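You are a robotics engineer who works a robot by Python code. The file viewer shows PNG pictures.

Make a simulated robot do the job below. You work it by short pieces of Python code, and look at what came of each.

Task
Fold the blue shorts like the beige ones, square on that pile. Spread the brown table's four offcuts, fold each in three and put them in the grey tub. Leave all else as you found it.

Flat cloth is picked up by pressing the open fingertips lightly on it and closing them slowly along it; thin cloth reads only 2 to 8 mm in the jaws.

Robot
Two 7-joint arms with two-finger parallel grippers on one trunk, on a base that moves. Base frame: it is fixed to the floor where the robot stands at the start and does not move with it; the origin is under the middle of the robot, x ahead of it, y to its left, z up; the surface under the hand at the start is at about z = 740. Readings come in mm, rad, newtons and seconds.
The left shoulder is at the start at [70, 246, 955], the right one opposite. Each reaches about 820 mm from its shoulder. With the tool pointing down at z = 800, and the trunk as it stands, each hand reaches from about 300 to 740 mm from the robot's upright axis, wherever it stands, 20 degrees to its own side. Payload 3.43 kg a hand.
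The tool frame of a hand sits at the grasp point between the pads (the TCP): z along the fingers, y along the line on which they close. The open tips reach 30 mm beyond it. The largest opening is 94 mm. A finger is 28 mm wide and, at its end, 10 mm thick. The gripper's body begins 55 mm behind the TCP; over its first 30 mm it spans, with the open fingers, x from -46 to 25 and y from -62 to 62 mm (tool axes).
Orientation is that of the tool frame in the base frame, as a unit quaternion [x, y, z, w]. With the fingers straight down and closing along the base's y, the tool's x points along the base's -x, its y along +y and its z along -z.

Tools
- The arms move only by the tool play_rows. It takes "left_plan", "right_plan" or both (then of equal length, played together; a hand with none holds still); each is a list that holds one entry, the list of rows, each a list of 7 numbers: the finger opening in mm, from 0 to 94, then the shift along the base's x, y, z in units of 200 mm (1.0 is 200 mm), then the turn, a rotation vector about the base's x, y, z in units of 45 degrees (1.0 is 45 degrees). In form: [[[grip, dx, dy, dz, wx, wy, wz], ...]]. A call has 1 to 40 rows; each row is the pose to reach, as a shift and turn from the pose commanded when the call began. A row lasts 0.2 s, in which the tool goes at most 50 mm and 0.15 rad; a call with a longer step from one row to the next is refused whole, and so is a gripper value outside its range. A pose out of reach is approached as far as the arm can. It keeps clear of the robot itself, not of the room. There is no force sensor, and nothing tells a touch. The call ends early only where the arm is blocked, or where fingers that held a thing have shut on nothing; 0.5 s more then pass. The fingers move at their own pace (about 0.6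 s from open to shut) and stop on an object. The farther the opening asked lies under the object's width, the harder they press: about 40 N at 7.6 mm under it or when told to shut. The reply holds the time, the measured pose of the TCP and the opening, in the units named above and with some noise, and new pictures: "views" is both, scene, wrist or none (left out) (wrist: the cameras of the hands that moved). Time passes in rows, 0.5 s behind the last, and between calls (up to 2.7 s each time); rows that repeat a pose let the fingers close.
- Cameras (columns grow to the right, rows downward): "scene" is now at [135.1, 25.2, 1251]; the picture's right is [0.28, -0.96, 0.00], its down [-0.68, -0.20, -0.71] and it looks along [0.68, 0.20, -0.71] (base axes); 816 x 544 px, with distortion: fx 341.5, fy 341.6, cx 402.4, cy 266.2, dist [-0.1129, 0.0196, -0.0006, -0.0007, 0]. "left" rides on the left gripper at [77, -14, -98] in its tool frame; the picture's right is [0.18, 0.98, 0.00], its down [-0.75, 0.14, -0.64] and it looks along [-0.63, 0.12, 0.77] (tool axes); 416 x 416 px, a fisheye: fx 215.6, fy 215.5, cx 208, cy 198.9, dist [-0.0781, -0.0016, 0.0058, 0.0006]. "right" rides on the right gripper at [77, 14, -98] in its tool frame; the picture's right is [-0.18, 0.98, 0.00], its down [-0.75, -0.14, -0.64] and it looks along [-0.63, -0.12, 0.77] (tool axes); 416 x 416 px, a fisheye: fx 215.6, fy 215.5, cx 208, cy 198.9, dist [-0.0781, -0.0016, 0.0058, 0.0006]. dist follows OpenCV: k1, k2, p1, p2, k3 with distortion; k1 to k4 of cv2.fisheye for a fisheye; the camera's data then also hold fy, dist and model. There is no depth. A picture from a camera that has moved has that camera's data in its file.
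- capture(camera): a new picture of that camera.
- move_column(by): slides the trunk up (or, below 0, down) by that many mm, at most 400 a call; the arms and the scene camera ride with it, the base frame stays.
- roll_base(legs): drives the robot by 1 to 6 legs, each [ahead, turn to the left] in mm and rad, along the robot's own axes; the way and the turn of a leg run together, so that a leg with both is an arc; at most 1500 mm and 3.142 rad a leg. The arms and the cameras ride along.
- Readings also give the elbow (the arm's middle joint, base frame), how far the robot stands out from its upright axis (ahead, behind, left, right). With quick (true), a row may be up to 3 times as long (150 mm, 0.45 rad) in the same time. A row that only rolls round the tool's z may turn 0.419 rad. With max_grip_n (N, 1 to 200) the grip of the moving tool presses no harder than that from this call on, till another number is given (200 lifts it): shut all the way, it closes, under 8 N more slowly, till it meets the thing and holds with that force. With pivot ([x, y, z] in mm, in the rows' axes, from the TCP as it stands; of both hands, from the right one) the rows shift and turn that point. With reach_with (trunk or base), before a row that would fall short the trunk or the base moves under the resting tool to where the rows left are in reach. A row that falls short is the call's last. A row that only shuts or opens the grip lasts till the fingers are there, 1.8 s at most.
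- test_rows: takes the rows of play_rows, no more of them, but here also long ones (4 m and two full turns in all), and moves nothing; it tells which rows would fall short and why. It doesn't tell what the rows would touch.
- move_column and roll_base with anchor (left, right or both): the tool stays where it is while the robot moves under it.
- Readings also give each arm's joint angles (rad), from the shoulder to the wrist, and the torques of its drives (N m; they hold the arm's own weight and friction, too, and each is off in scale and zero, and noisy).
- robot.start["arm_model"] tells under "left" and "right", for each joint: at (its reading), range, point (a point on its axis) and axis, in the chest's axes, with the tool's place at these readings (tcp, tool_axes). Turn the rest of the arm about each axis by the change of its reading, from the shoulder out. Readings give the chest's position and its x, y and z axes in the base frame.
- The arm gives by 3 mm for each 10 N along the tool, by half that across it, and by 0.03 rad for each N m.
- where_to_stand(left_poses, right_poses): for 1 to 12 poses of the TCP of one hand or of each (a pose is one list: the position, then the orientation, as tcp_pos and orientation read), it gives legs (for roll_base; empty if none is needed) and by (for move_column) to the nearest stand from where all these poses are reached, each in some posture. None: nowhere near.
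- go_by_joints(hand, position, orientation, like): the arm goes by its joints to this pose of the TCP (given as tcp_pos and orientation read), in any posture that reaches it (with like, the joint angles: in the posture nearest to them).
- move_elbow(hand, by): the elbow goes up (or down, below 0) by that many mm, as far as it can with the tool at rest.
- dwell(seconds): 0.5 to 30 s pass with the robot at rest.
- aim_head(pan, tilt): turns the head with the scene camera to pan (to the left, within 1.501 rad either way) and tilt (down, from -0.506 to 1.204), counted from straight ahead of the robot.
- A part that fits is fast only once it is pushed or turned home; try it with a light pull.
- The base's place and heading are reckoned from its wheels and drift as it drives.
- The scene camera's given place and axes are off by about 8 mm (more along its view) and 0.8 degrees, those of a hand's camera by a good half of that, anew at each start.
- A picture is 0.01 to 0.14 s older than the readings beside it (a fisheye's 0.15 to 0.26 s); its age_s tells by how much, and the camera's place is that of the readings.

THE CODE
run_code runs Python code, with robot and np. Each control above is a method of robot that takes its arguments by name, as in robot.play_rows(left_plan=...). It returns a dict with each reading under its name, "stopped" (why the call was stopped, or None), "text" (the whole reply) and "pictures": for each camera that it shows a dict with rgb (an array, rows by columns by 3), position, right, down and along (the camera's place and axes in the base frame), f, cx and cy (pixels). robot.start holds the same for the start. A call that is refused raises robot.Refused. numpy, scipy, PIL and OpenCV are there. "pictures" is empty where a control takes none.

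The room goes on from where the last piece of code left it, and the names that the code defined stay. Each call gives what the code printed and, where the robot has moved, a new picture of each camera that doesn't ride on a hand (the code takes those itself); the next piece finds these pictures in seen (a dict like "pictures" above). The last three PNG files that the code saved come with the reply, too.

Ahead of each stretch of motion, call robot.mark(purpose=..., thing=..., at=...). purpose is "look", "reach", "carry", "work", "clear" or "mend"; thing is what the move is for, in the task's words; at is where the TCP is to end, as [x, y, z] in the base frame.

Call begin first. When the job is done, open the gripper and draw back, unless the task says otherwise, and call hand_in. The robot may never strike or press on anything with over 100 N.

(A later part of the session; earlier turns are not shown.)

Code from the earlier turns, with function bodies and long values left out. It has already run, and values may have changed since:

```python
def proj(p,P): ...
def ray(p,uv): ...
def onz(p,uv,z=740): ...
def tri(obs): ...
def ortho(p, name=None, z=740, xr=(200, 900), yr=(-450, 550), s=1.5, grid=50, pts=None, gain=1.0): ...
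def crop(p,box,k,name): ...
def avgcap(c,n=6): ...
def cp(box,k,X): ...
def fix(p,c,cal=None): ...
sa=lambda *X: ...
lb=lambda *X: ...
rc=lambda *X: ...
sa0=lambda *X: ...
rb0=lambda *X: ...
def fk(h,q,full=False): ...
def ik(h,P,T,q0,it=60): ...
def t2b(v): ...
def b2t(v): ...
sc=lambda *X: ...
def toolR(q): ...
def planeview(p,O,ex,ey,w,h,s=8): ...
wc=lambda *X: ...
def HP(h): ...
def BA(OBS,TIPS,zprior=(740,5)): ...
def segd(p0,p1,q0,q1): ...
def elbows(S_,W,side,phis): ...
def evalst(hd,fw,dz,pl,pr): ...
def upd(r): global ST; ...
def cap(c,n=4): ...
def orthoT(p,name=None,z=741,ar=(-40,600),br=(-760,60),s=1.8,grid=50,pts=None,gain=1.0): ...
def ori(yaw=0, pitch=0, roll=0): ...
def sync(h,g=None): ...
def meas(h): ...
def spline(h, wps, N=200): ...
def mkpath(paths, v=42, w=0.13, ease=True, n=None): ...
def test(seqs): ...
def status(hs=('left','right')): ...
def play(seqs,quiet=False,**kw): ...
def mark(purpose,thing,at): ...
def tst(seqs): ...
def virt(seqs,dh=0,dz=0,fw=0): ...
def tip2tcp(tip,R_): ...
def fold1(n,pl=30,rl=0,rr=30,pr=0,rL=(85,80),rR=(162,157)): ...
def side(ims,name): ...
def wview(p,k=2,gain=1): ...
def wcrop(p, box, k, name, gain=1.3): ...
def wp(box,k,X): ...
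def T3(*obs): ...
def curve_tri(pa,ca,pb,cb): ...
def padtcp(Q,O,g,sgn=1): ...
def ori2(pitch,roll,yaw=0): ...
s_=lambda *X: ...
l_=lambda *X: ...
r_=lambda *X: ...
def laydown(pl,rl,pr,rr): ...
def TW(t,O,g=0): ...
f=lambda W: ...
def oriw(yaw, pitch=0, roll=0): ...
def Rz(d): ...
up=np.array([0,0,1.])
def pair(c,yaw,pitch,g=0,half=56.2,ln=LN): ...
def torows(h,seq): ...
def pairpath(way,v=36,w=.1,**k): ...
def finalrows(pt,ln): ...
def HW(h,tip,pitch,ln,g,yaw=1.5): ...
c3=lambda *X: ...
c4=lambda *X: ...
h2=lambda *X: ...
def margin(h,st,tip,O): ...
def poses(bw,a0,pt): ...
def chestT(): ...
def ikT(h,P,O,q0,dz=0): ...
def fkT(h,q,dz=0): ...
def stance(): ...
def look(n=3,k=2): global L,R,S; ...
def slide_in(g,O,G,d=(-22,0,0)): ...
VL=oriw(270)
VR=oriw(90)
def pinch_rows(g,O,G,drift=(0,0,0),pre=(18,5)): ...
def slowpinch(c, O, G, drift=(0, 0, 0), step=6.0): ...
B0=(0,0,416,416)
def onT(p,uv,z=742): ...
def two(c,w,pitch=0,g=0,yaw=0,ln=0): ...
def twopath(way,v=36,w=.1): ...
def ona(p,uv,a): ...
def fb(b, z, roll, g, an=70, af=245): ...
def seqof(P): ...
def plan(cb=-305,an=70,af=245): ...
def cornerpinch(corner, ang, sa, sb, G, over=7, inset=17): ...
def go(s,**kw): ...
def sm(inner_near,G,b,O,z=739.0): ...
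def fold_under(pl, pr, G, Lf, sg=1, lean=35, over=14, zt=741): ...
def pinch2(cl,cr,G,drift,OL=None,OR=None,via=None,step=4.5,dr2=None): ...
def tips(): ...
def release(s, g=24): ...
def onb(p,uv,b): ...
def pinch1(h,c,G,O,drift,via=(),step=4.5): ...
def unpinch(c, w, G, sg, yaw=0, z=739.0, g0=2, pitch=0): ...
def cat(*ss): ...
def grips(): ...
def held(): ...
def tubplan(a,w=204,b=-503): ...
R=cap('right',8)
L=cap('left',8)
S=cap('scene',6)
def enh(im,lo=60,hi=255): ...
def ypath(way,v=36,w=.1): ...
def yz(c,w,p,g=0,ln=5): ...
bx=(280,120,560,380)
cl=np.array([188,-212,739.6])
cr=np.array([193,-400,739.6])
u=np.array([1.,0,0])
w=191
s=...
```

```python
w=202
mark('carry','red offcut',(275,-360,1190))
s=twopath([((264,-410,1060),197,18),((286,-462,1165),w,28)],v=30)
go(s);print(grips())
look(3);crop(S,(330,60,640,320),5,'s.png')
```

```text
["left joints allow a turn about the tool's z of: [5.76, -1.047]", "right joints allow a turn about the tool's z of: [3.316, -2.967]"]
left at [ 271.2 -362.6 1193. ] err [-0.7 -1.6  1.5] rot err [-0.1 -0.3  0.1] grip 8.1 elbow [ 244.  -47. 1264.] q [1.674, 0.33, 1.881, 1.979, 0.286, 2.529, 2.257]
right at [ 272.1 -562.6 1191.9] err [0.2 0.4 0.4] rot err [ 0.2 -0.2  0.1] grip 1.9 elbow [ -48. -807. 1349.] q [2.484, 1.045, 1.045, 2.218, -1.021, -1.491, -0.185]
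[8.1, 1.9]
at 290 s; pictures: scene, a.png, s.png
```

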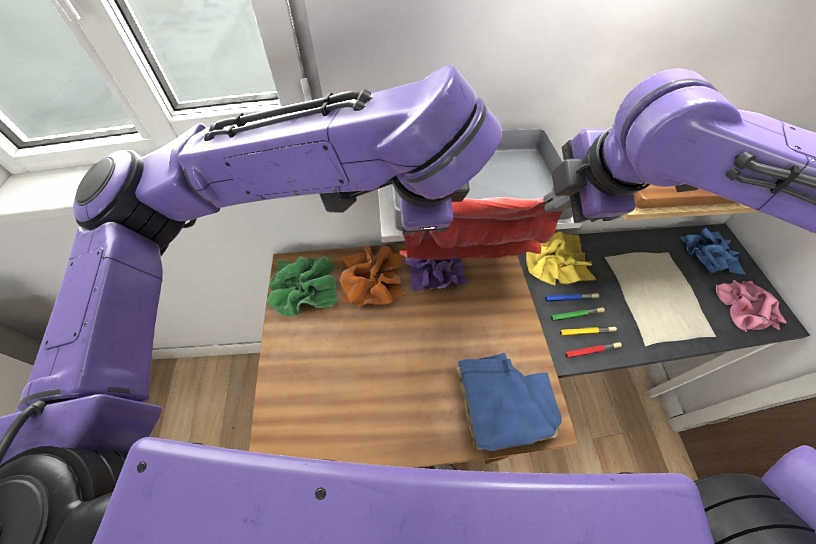

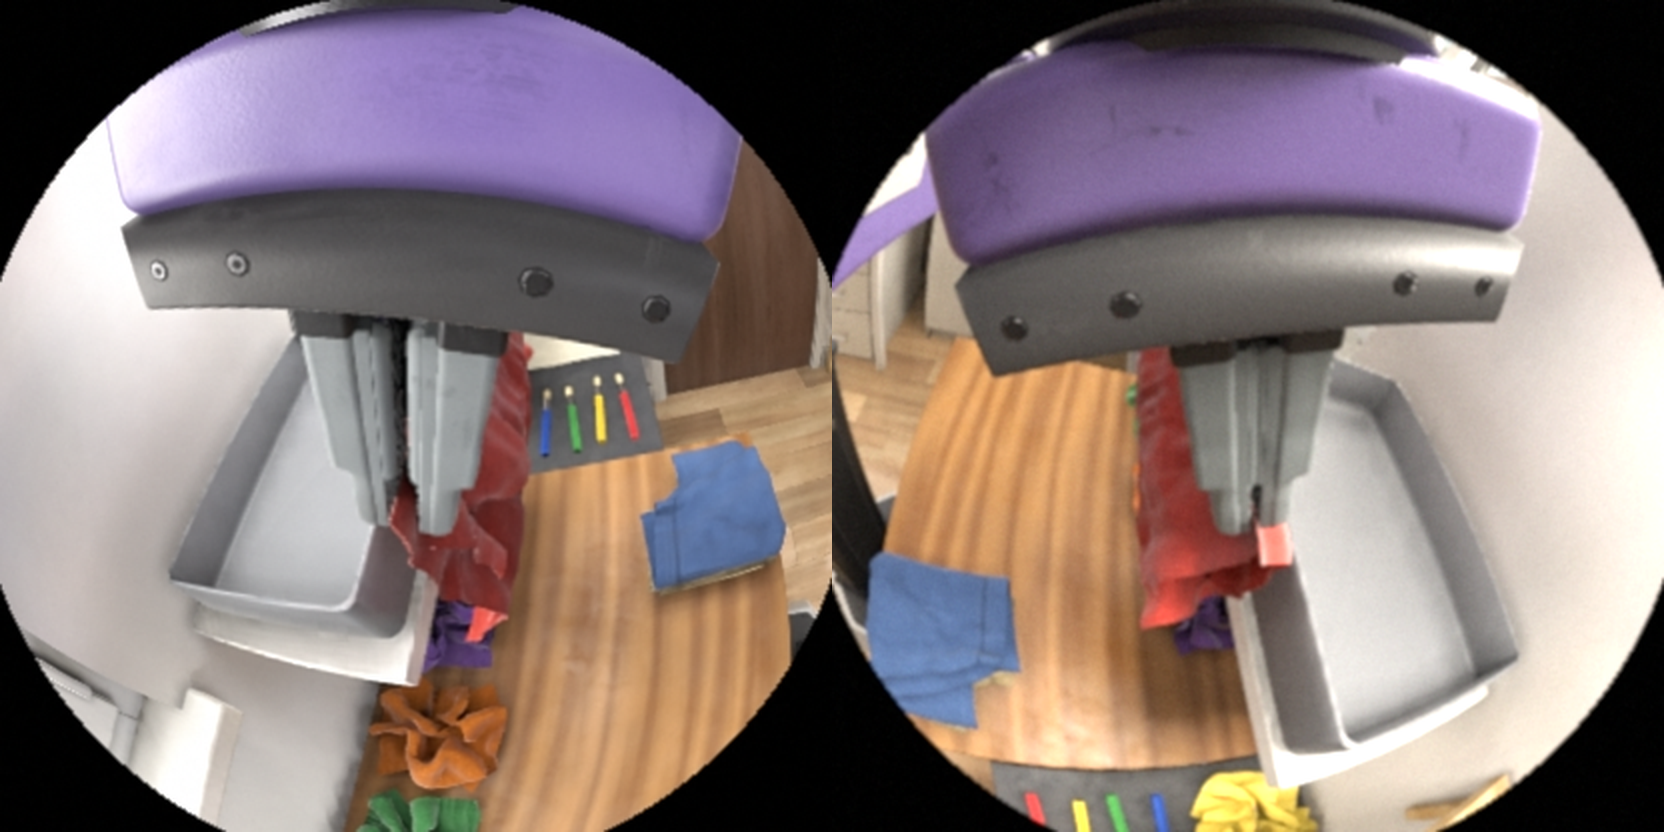

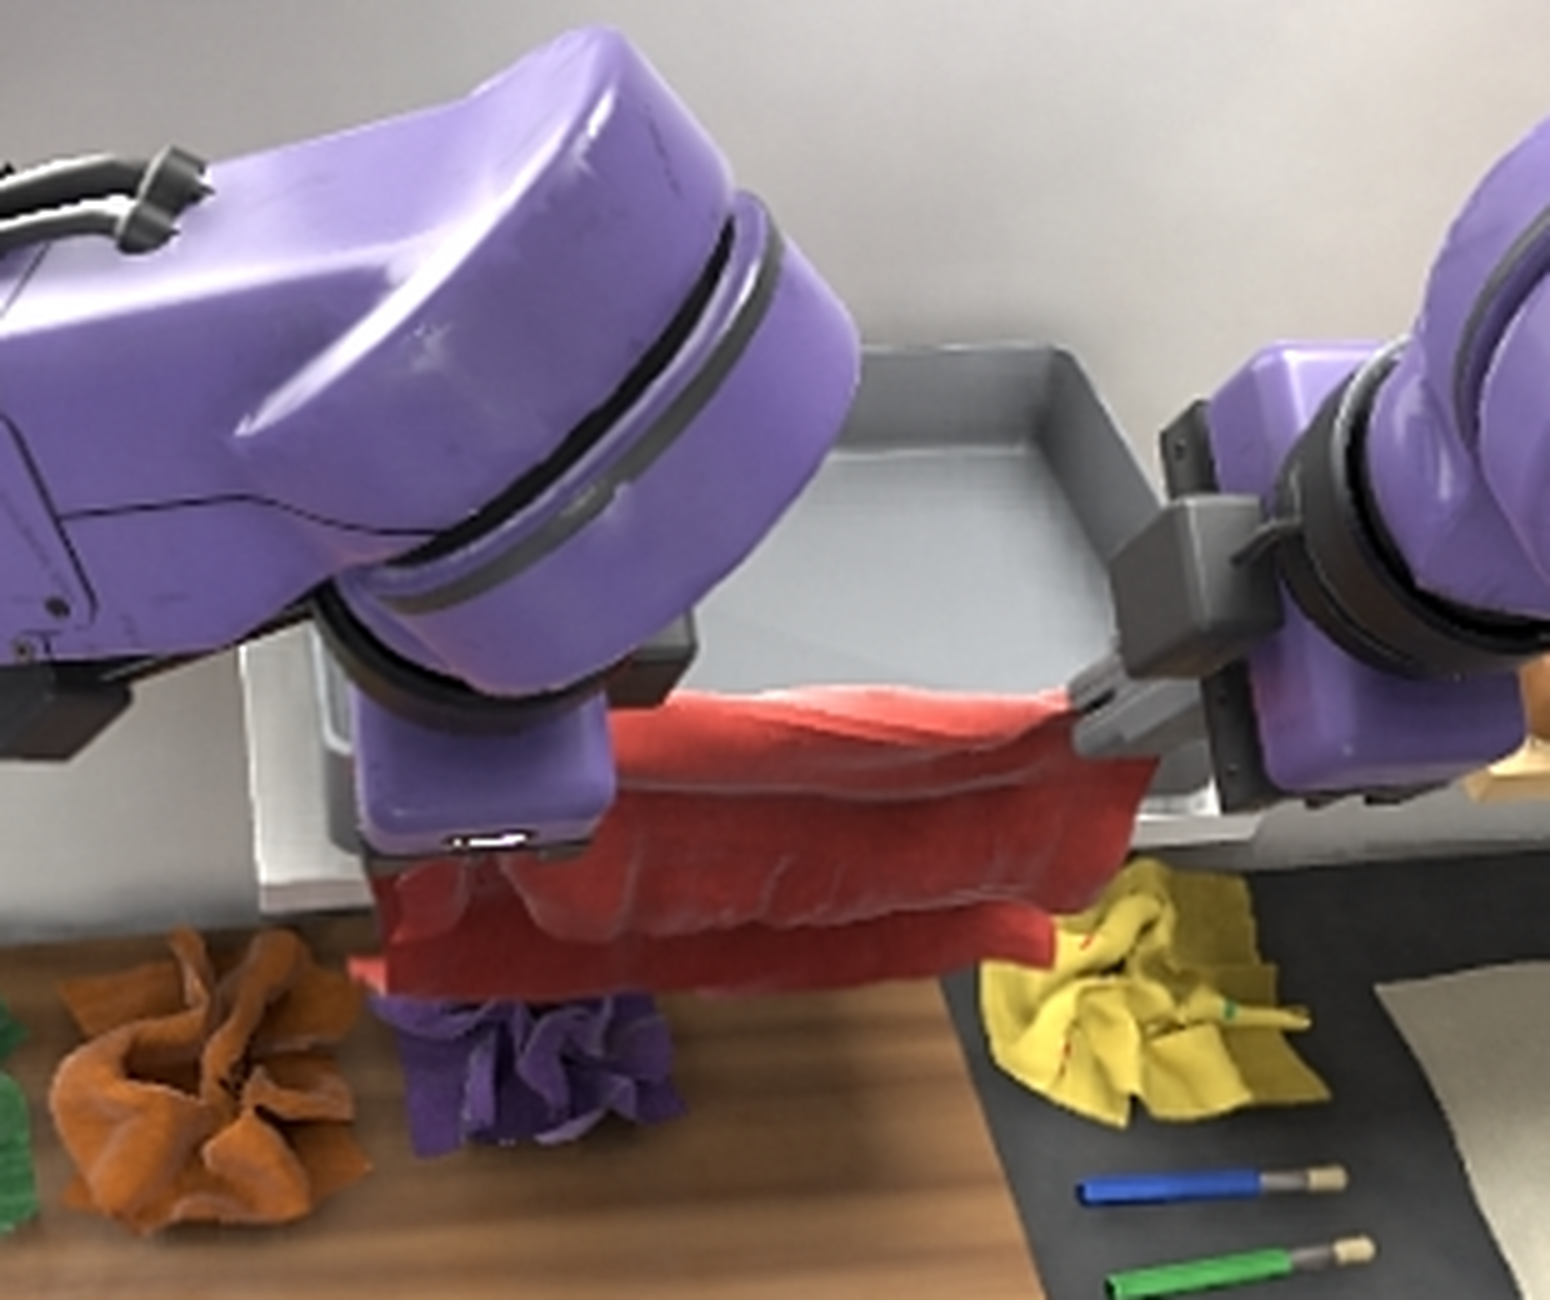

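```python
bx=(330,60,640,320)
print(T3((S,cp(bx,5,(349,960))),(L,wp(B0,2,(467,640)))),T3((S,cp(bx,5,(388,992))),(L,wp(B0,2,(508,615)))))
print(T3((S,cp(bx,5,(1053,966))),(R,wp(B0,2,(311,629)))))
print([ona(S,cp(bx,5,p),280) for p in ((600,938),(800,920),(1080,910),(700,995))])
tb=-502
wayA=[((312,-488,1228),w,33),((360,tb,1256),w,36),((420,tb,1245),w,33),((458,tb,1208),w,28)]
wayB=[((462,tb,1190),w,26),((482,tb,1178),w,26),((516,tb,1153),w,27),((549,tb,1124),w,29)]
wayC=[((541,tb,1115),w,30),((515,tb,1104),w,31),((489,tb,1086),w,32),((469,tb,1069),w,32)]
print(tst(seqof([two(*x) for x in wayA+wayB+wayC])))
side([wcrop(L,(170,210,290,340),6,None,1.4),wcrop(R,(130,210,250,340),6,None,1.4)],'o.png')
```

```text
(array([ 305.8, -342.6, 1054.2]), [0.8, 0.8]) (array([ 279. , -352.3, 1070.8]), [0.1, 0.1])
(array([ 277.9, -577.7, 1056.5]), [0.1, 0.1])
[array([ 280. , -418.7, 1089.2]), array([ 280. , -482.7, 1090.4]), array([ 280. , -578.4, 1084.1]), array([ 280. , -456.3, 1053.2])]
every row is in reach
at 290 s; pictures: scene, o.png
```

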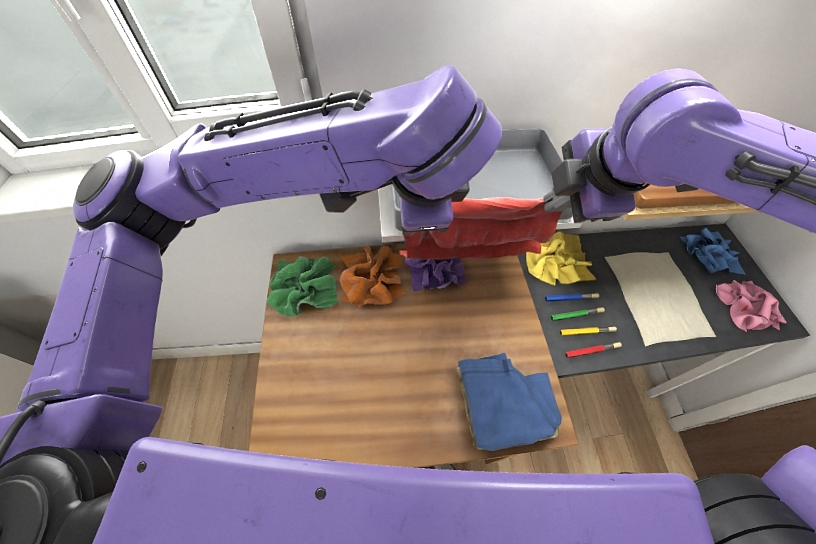

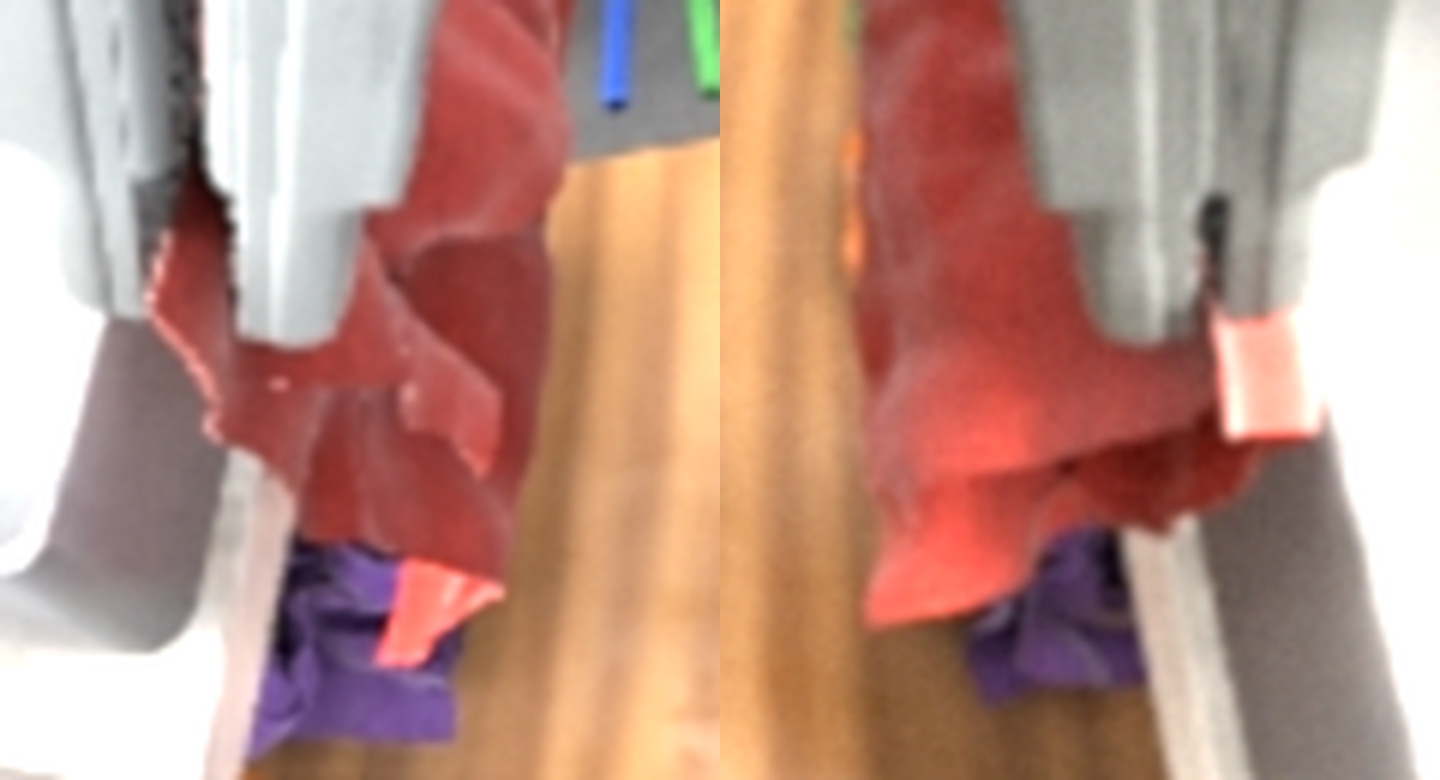

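```python
enh(crop(S,(390,190,570,270),9,'s.png')).save('s.png')
enh(wcrop(R,(140,165,240,330),6,None,1.2)).save('a.png');enh(wcrop(L,(180,160,280,330),6,None,1.2)).save('b.png')
bR=(130,210,250,340);bL=(170,210,290,340)
for p in ((170,470),(200,490),(260,478)):
    print(p,T3((S,cp(bx,5,(1085,912))),(R,wp(bR,6,p))))
for p in ((485,475),(500,400)):
  for q in ((440,930),(400,935),(465,915)):
    print(p,q,T3((S,cp(bx,5,q)),(L,wp(bL,6,p))))
```

```text
(170, 470) (array([ 266.4, -567.2, 1104.5]), [1.9, 1.9])
(200, 490) (array([ 270.5, -569.3, 1101. ]), [3.3, 3.3])
(260, 478) (array([ 275.2, -569. , 1102.1]), [7.8, 7.8])
(485, 475) (440, 930) (array([ 277.9, -365.4, 1097.5]), [4.1, 4.1])
(485, 475) (400, 935) (array([ 269. , -354.7, 1113.6]), [0.2, 0.2])
(485, 475) (465, 915) (array([ 282. , -370.8, 1094.1]), [8.3, 8.3])
(500, 400) (440, 930) (array([ 268. , -366. , 1114.9]), [0.5, 0.5])
(500, 400) (400, 935) (array([ 259.5, -355.1, 1130.2]), [3.2, 3.2])
(500, 400) (465, 915) (array([ 272.6, -371.9, 1110.2]), [4.4, 4.4])
at 290 s; pictures: s.png, a.png, b.png
```

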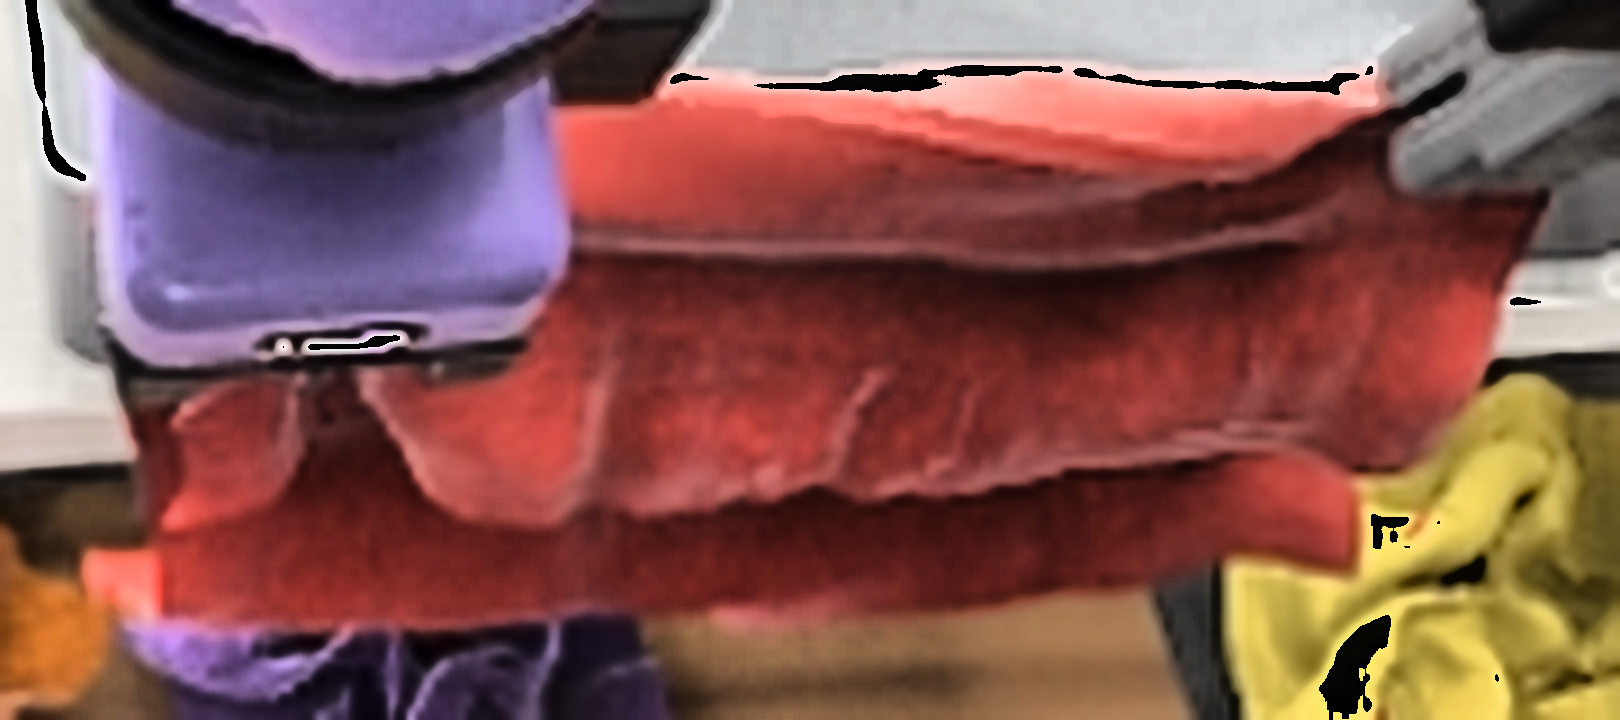

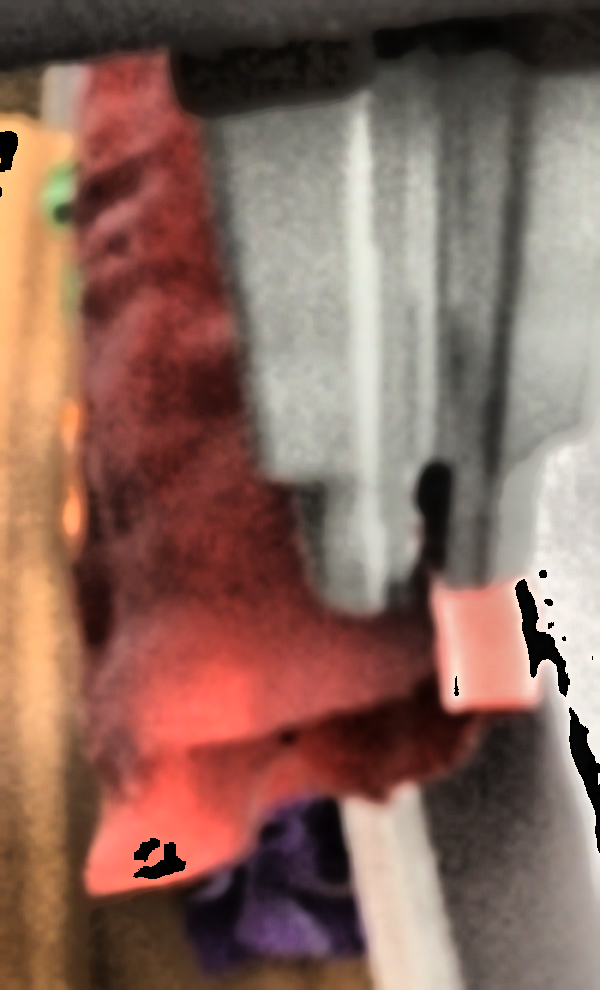

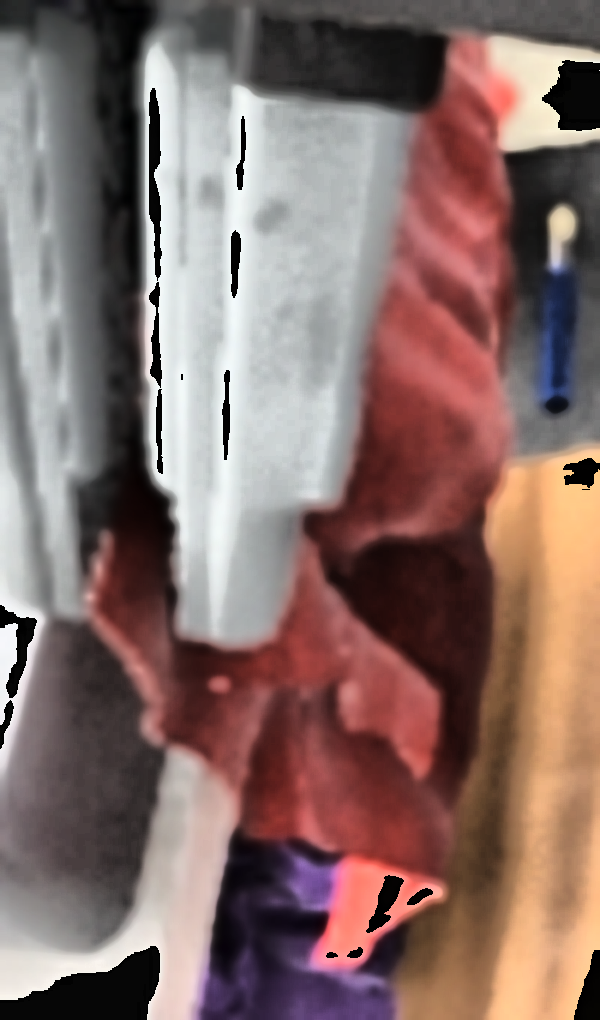

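```python
mark('work','red offcut',(500,-401,1180))
s=twopath([((325,-490,1178),w,30),((400,tb,1178),w,30),((470,tb,1170),w,28),((514,tb,1152),w,27)],v=24)
go(s);print(grips())
look(3);crop(S,(370,90,600,250),6,'s.png')
```

```text
["left joints allow a turn about the tool's z of: [5.061, -1.396]", "right joints allow a turn about the tool's z of: [4.538, -2.269]"]
left at [ 499.1 -403.2 1180.4] err [-1.3 -2.2  1.7] rot err [-0.1 -0.2 -0.3] grip 8.1 elbow [ 238. -134. 1249.] q [1.616, 0.028, 1.929, 0.974, 0.311, 2.023, 1.897]
right at [ 499.7 -602.5 1180.3] err [-0.7  0.5  1.6] rot err [ 0.1 -0.2  0.2] grip 1.9 elbow [  95. -710. 1338.] q [2.058, 0.515, 1.124, 1.176, -0.932, -1.337, -0.747]
[8.1, 1.9]
at 293 s; pictures: scene, a.png, s.png
```

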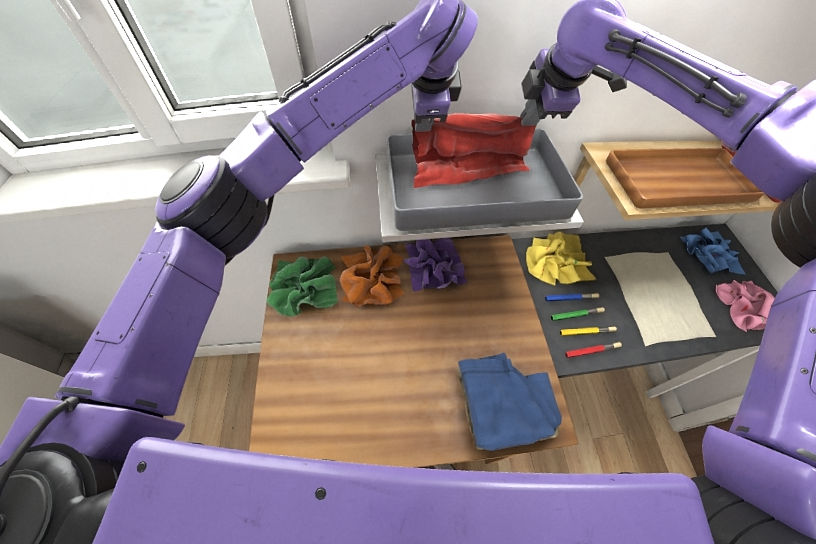

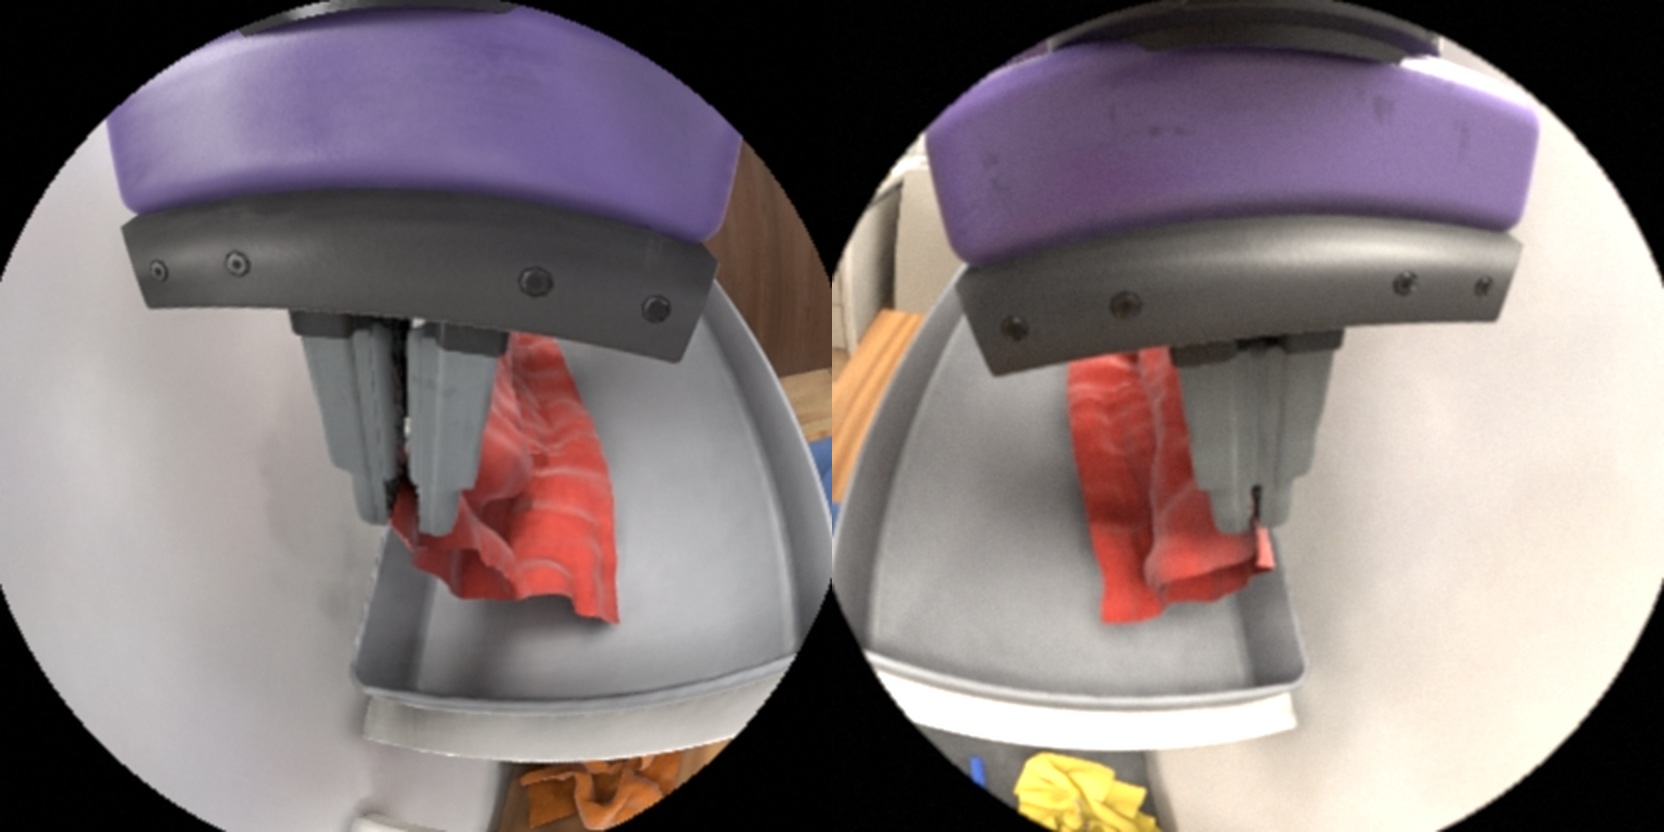

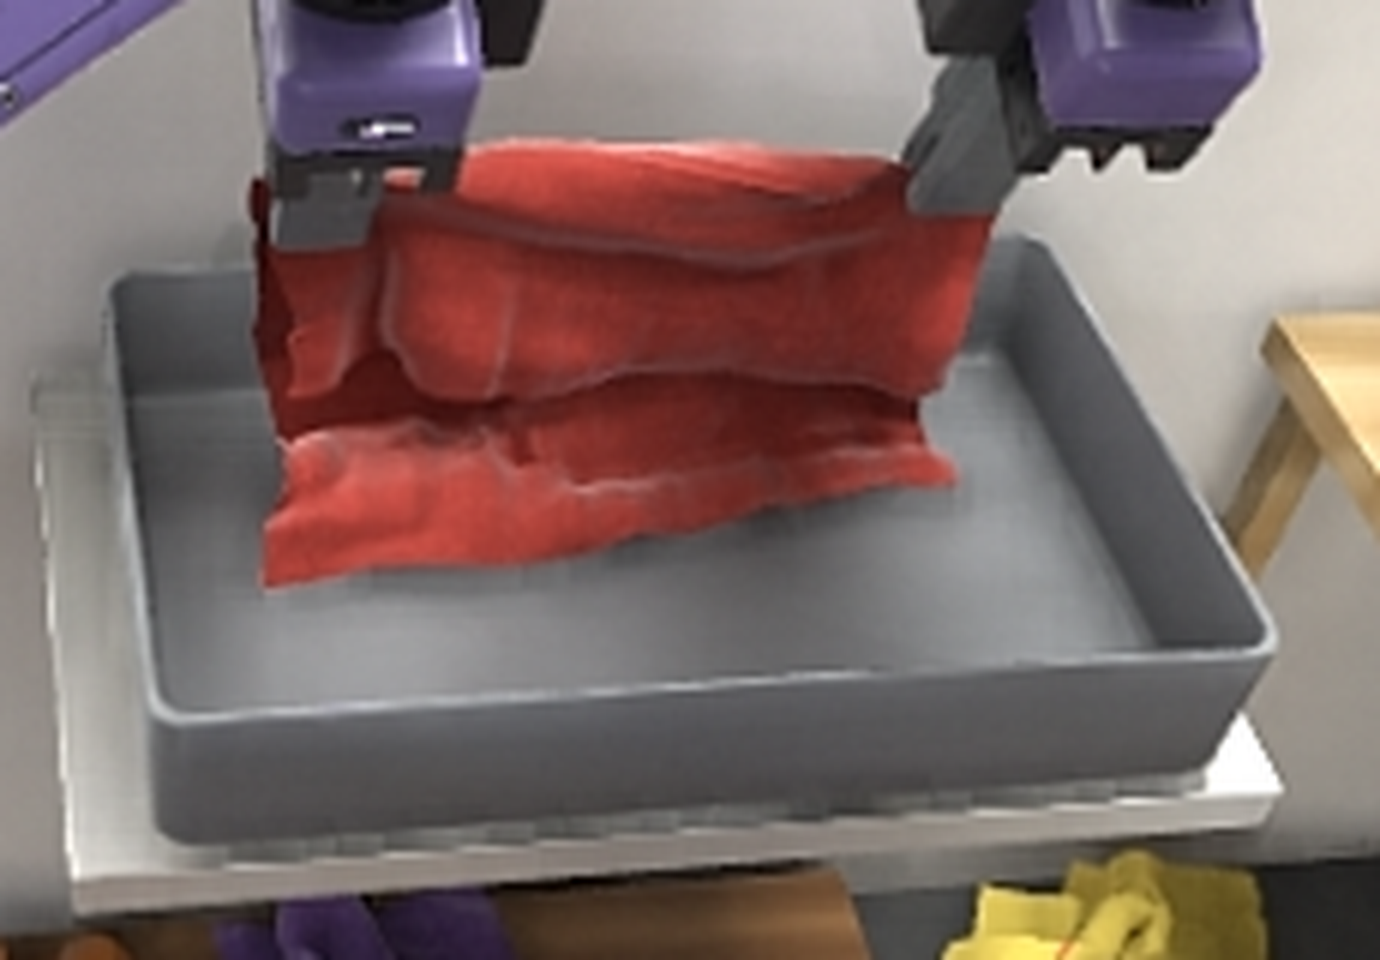

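```python
bx=(370,90,600,250)
print(T3((S,cp(bx,6,(265,588))),(L,wp(B0,2,(619,624)))),T3((S,cp(bx,6,(953,484))),(R,wp(B0,2,(270,621)))))
print([onT(S,cp(bx,6,p),1057) for p in ((265,588),(450,567),(620,540),(780,505),(953,484))])
side([enh(wcrop(L,(180,160,320,330),5,None,1.1)),enh(wcrop(R,(100,160,240,330),5,None,1.1))],'o.png')
```

```text
(array([ 448.9, -382.4, 1060.1]), [0.2, 0.2]) (array([ 477.4, -619.3, 1062.1]), [0.2, 0.2])
[array([ 452.3, -383. , 1057. ]), array([ 456.4, -443.7, 1057. ]), array([ 464.2, -501.8, 1057. ]), array([ 476.8, -559.7, 1057. ]), array([ 483. , -622.8, 1057. ])]
at 293 s; pictures: o.png
```

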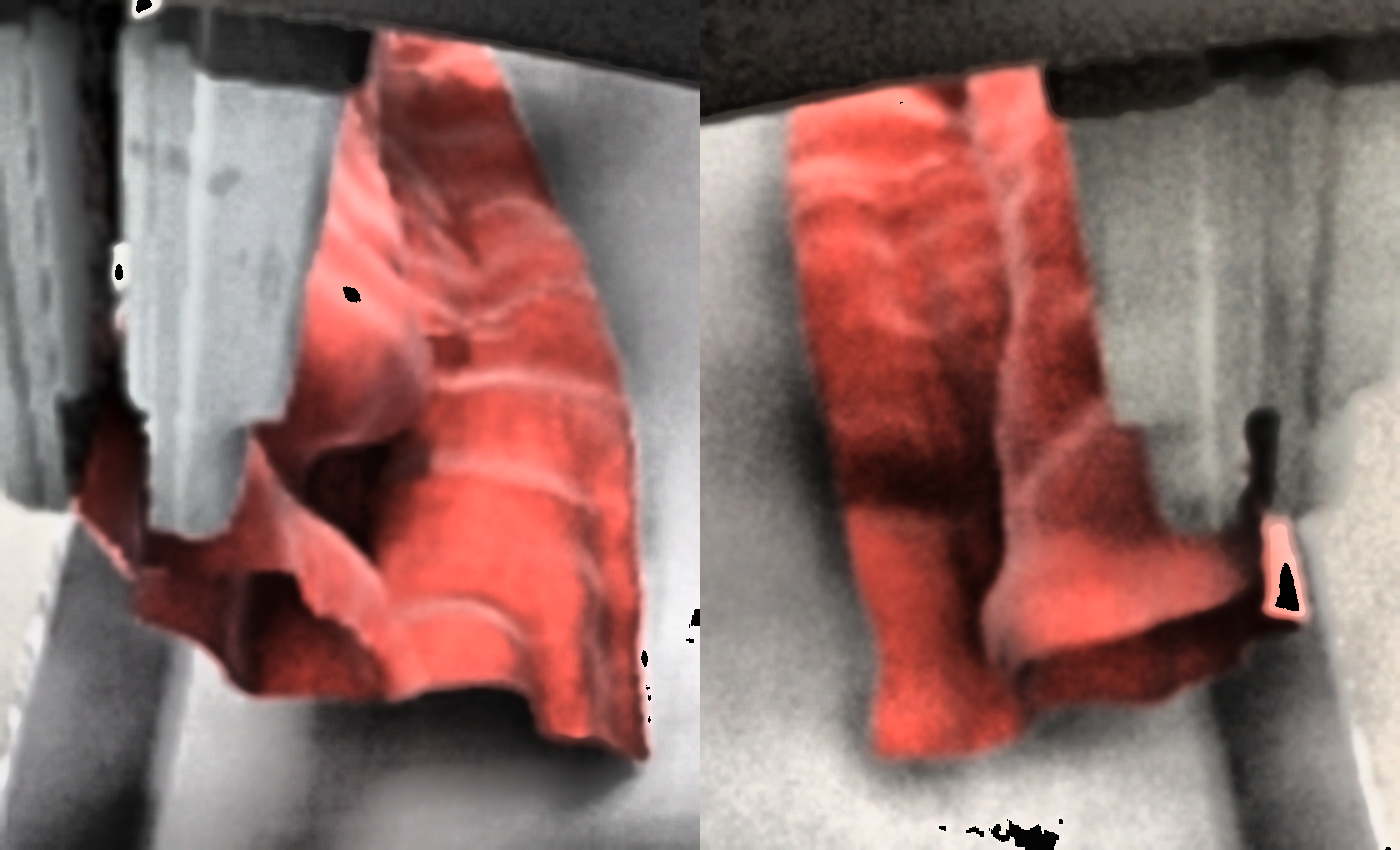

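```python
mark('work','red offcut',(453,-401,1094))
s=twopath([((534,tb,1137),w,28),((549,tb,1123),w,29),((541,tb,1114),w,30),((516,tb,1103),w,31),((490,tb,1086),w,32),((471,tb,1070),w,32)],v=17)
go(s);print(grips())
look(3);crop(S,(370,90,600,250),6,'s.png')
side([orthoT(L,None,1060,(400,580),(-520,-340),3.5,25),orthoT(R,None,1060,(400,580),(-660,-480),3.5,25)],'o.png')
```

```text
["left joints allow a turn about the tool's z of: [5.585, -1.571]", "right joints allow a turn about the tool's z of: [5.061, -2.443]"]
left at [ 454.8 -403.6 1096.8] err [-0.3 -2.6  1.4] rot err [-0.  -0.1 -0.3] grip 8.1 elbow [ 244.  -92. 1192.] q [1.431, 0.175, 1.847, 1.372, 0.188, 1.983, 2.161]
right at [ 455.6 -602.8 1096.9] err [0.5 0.2 1.5] rot err [0.1 0.  0.3] grip 1.9 elbow [  62. -756. 1321.] q [2.058, 0.712, 1.009, 1.585, -1.29, -1.052, -0.56]
[8.1, 1.9]
at 296 s; pictures: scene, a.png, s.png, o.png
```

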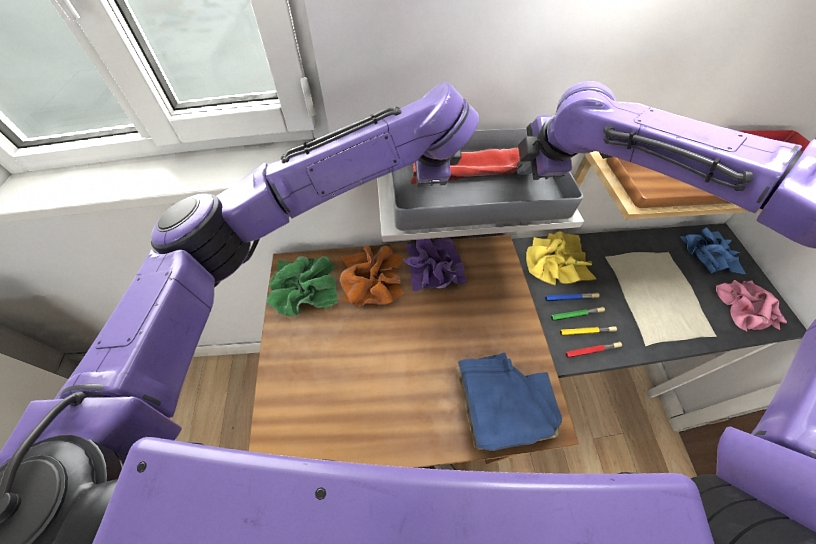

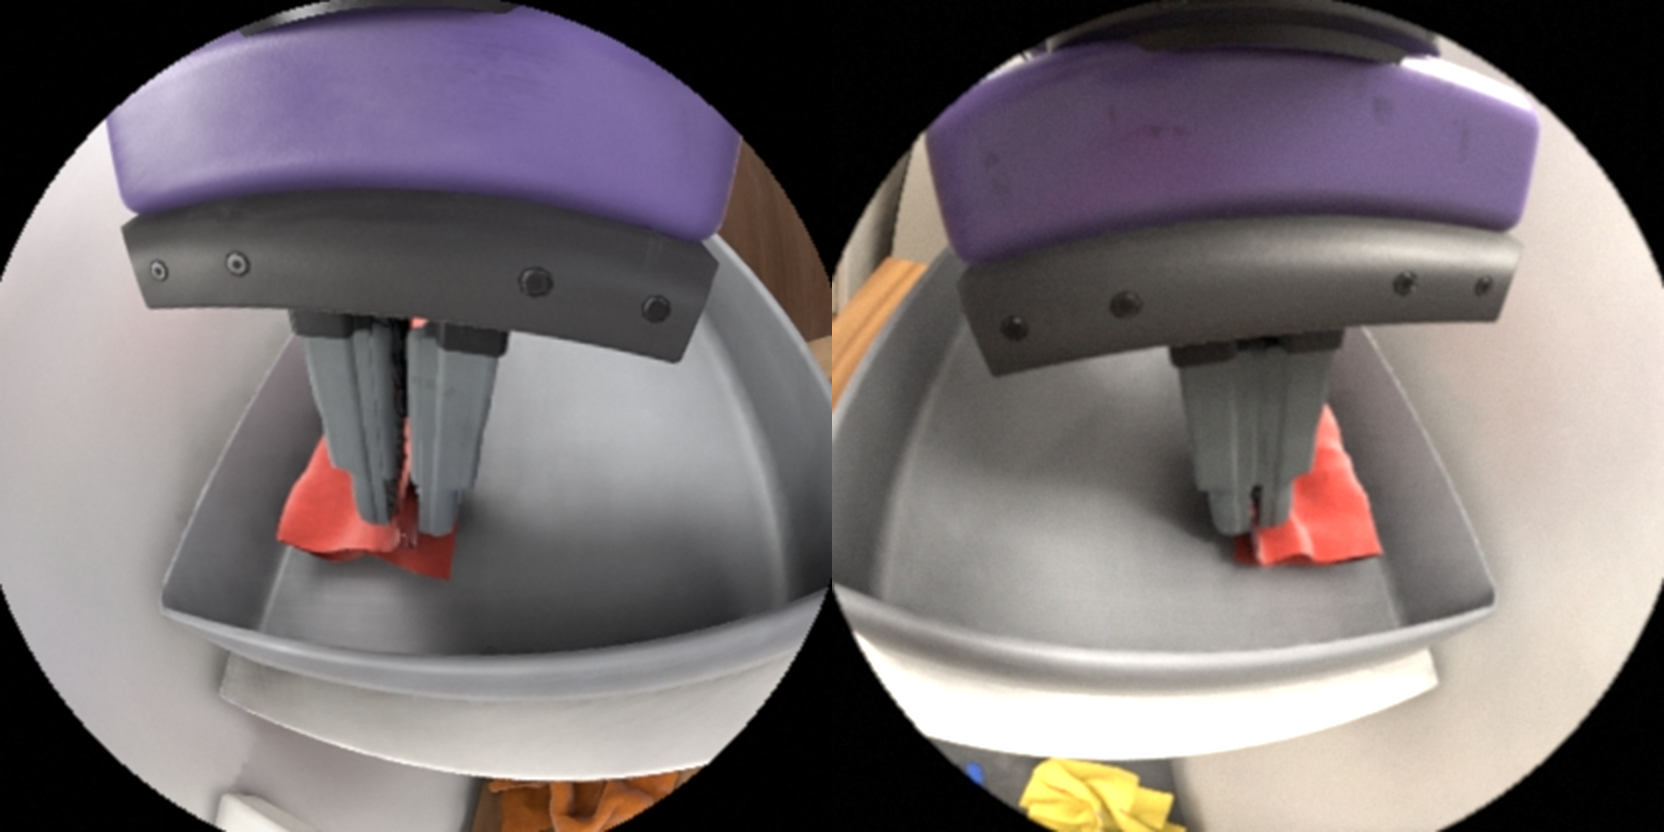

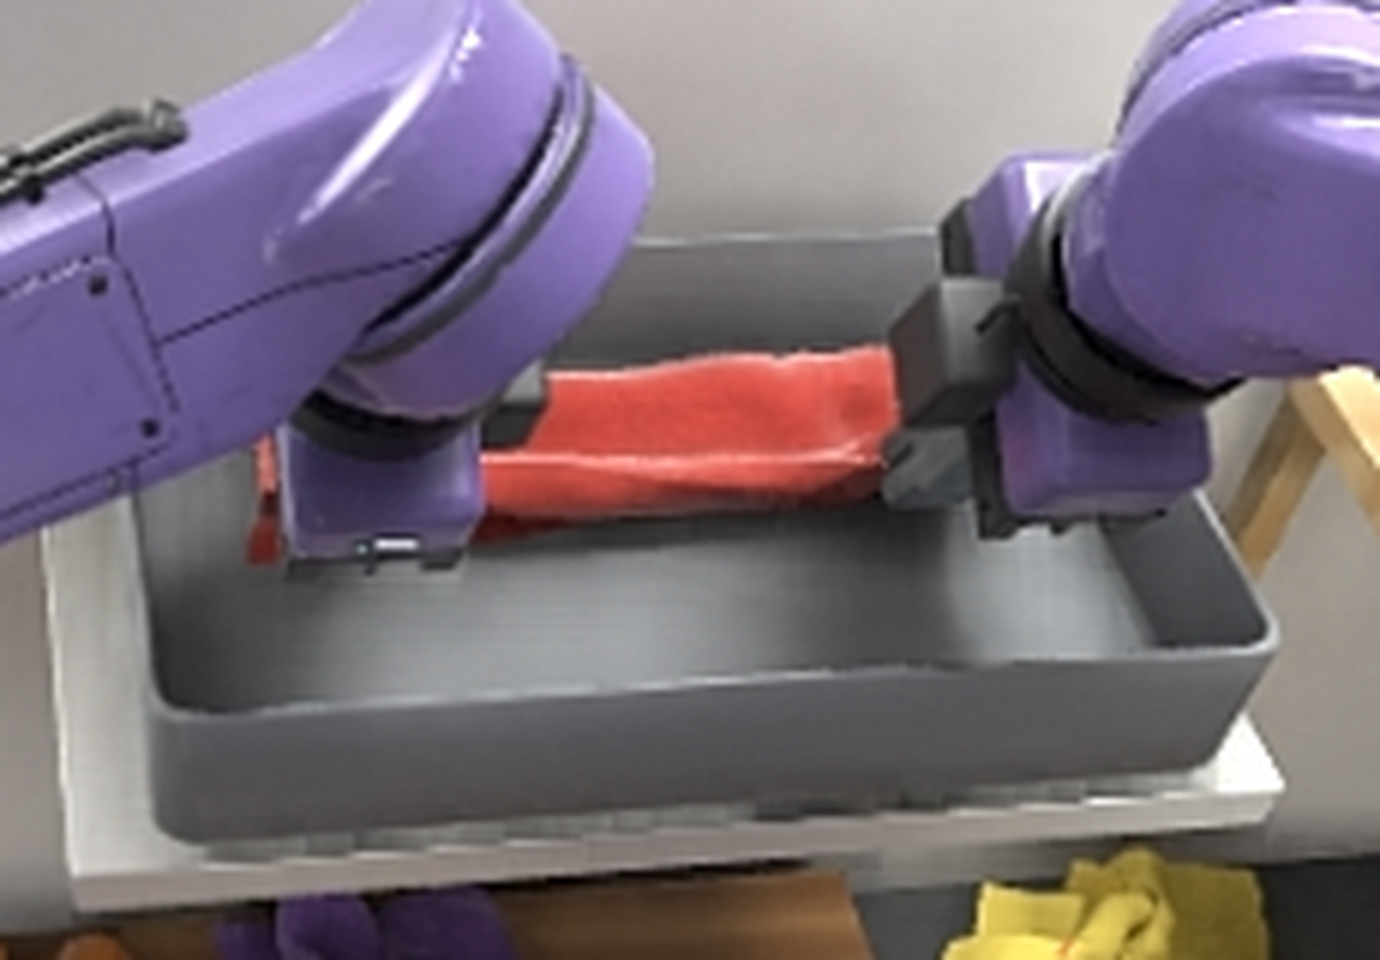

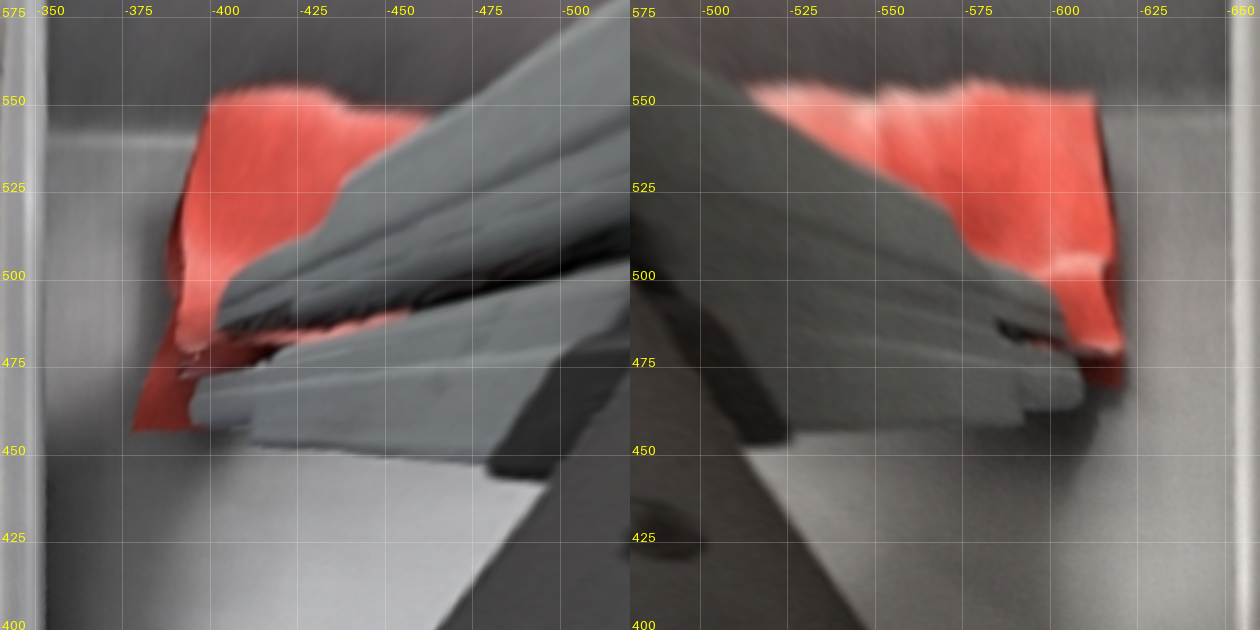

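```python
mark('clear','red offcut',(400,-395,1185))
s=seqof([two((468,tb,1068.5),w,32)])
s=release(s,24)
go(s,quiet=True)
s=twopath([((461,tb,1080),w,31,26),((452,tb,1112),w+8,27,40),((425,tb,1160),w+16,22,70)],v=26)
go(s)
look(3);crop(S,(370,90,600,250),6,'s.png')
side([orthoT(L,None,1062,(400,580),(-650,-350),3,25),orthoT(R,None,1062,(400,580),(-650,-350),3,25)],'o.png')
```

```text
["left joints allow a turn about the tool's z of: [5.585, -1.396]", "right joints allow a turn about the tool's z of: [5.061, -2.443]"]
["left joints allow a turn about the tool's z of: [5.236, -1.571]", "right joints allow a turn about the tool's z of: [4.712, -2.618]"]
left at [ 413.7 -393.4 1187.6] err [-0.  -0.4 -0.2] rot err [ 0.2  0.1 -0. ] grip 69.9 elbow [ 244.  -92. 1256.] q [1.644, 0.176, 1.88, 1.354, 0.375, 2.26, 1.998]
right at [ 414.8 -611.1 1187.3] err [ 1.  -0.1 -0.5] rot err [0.3 0.  0. ] grip 70.3 elbow [  39. -756. 1358.] q [2.236, 0.728, 1.052, 1.545, -0.874, -1.44, -0.599]
at 298 s; pictures: scene, a.png, s.png, o.png
```

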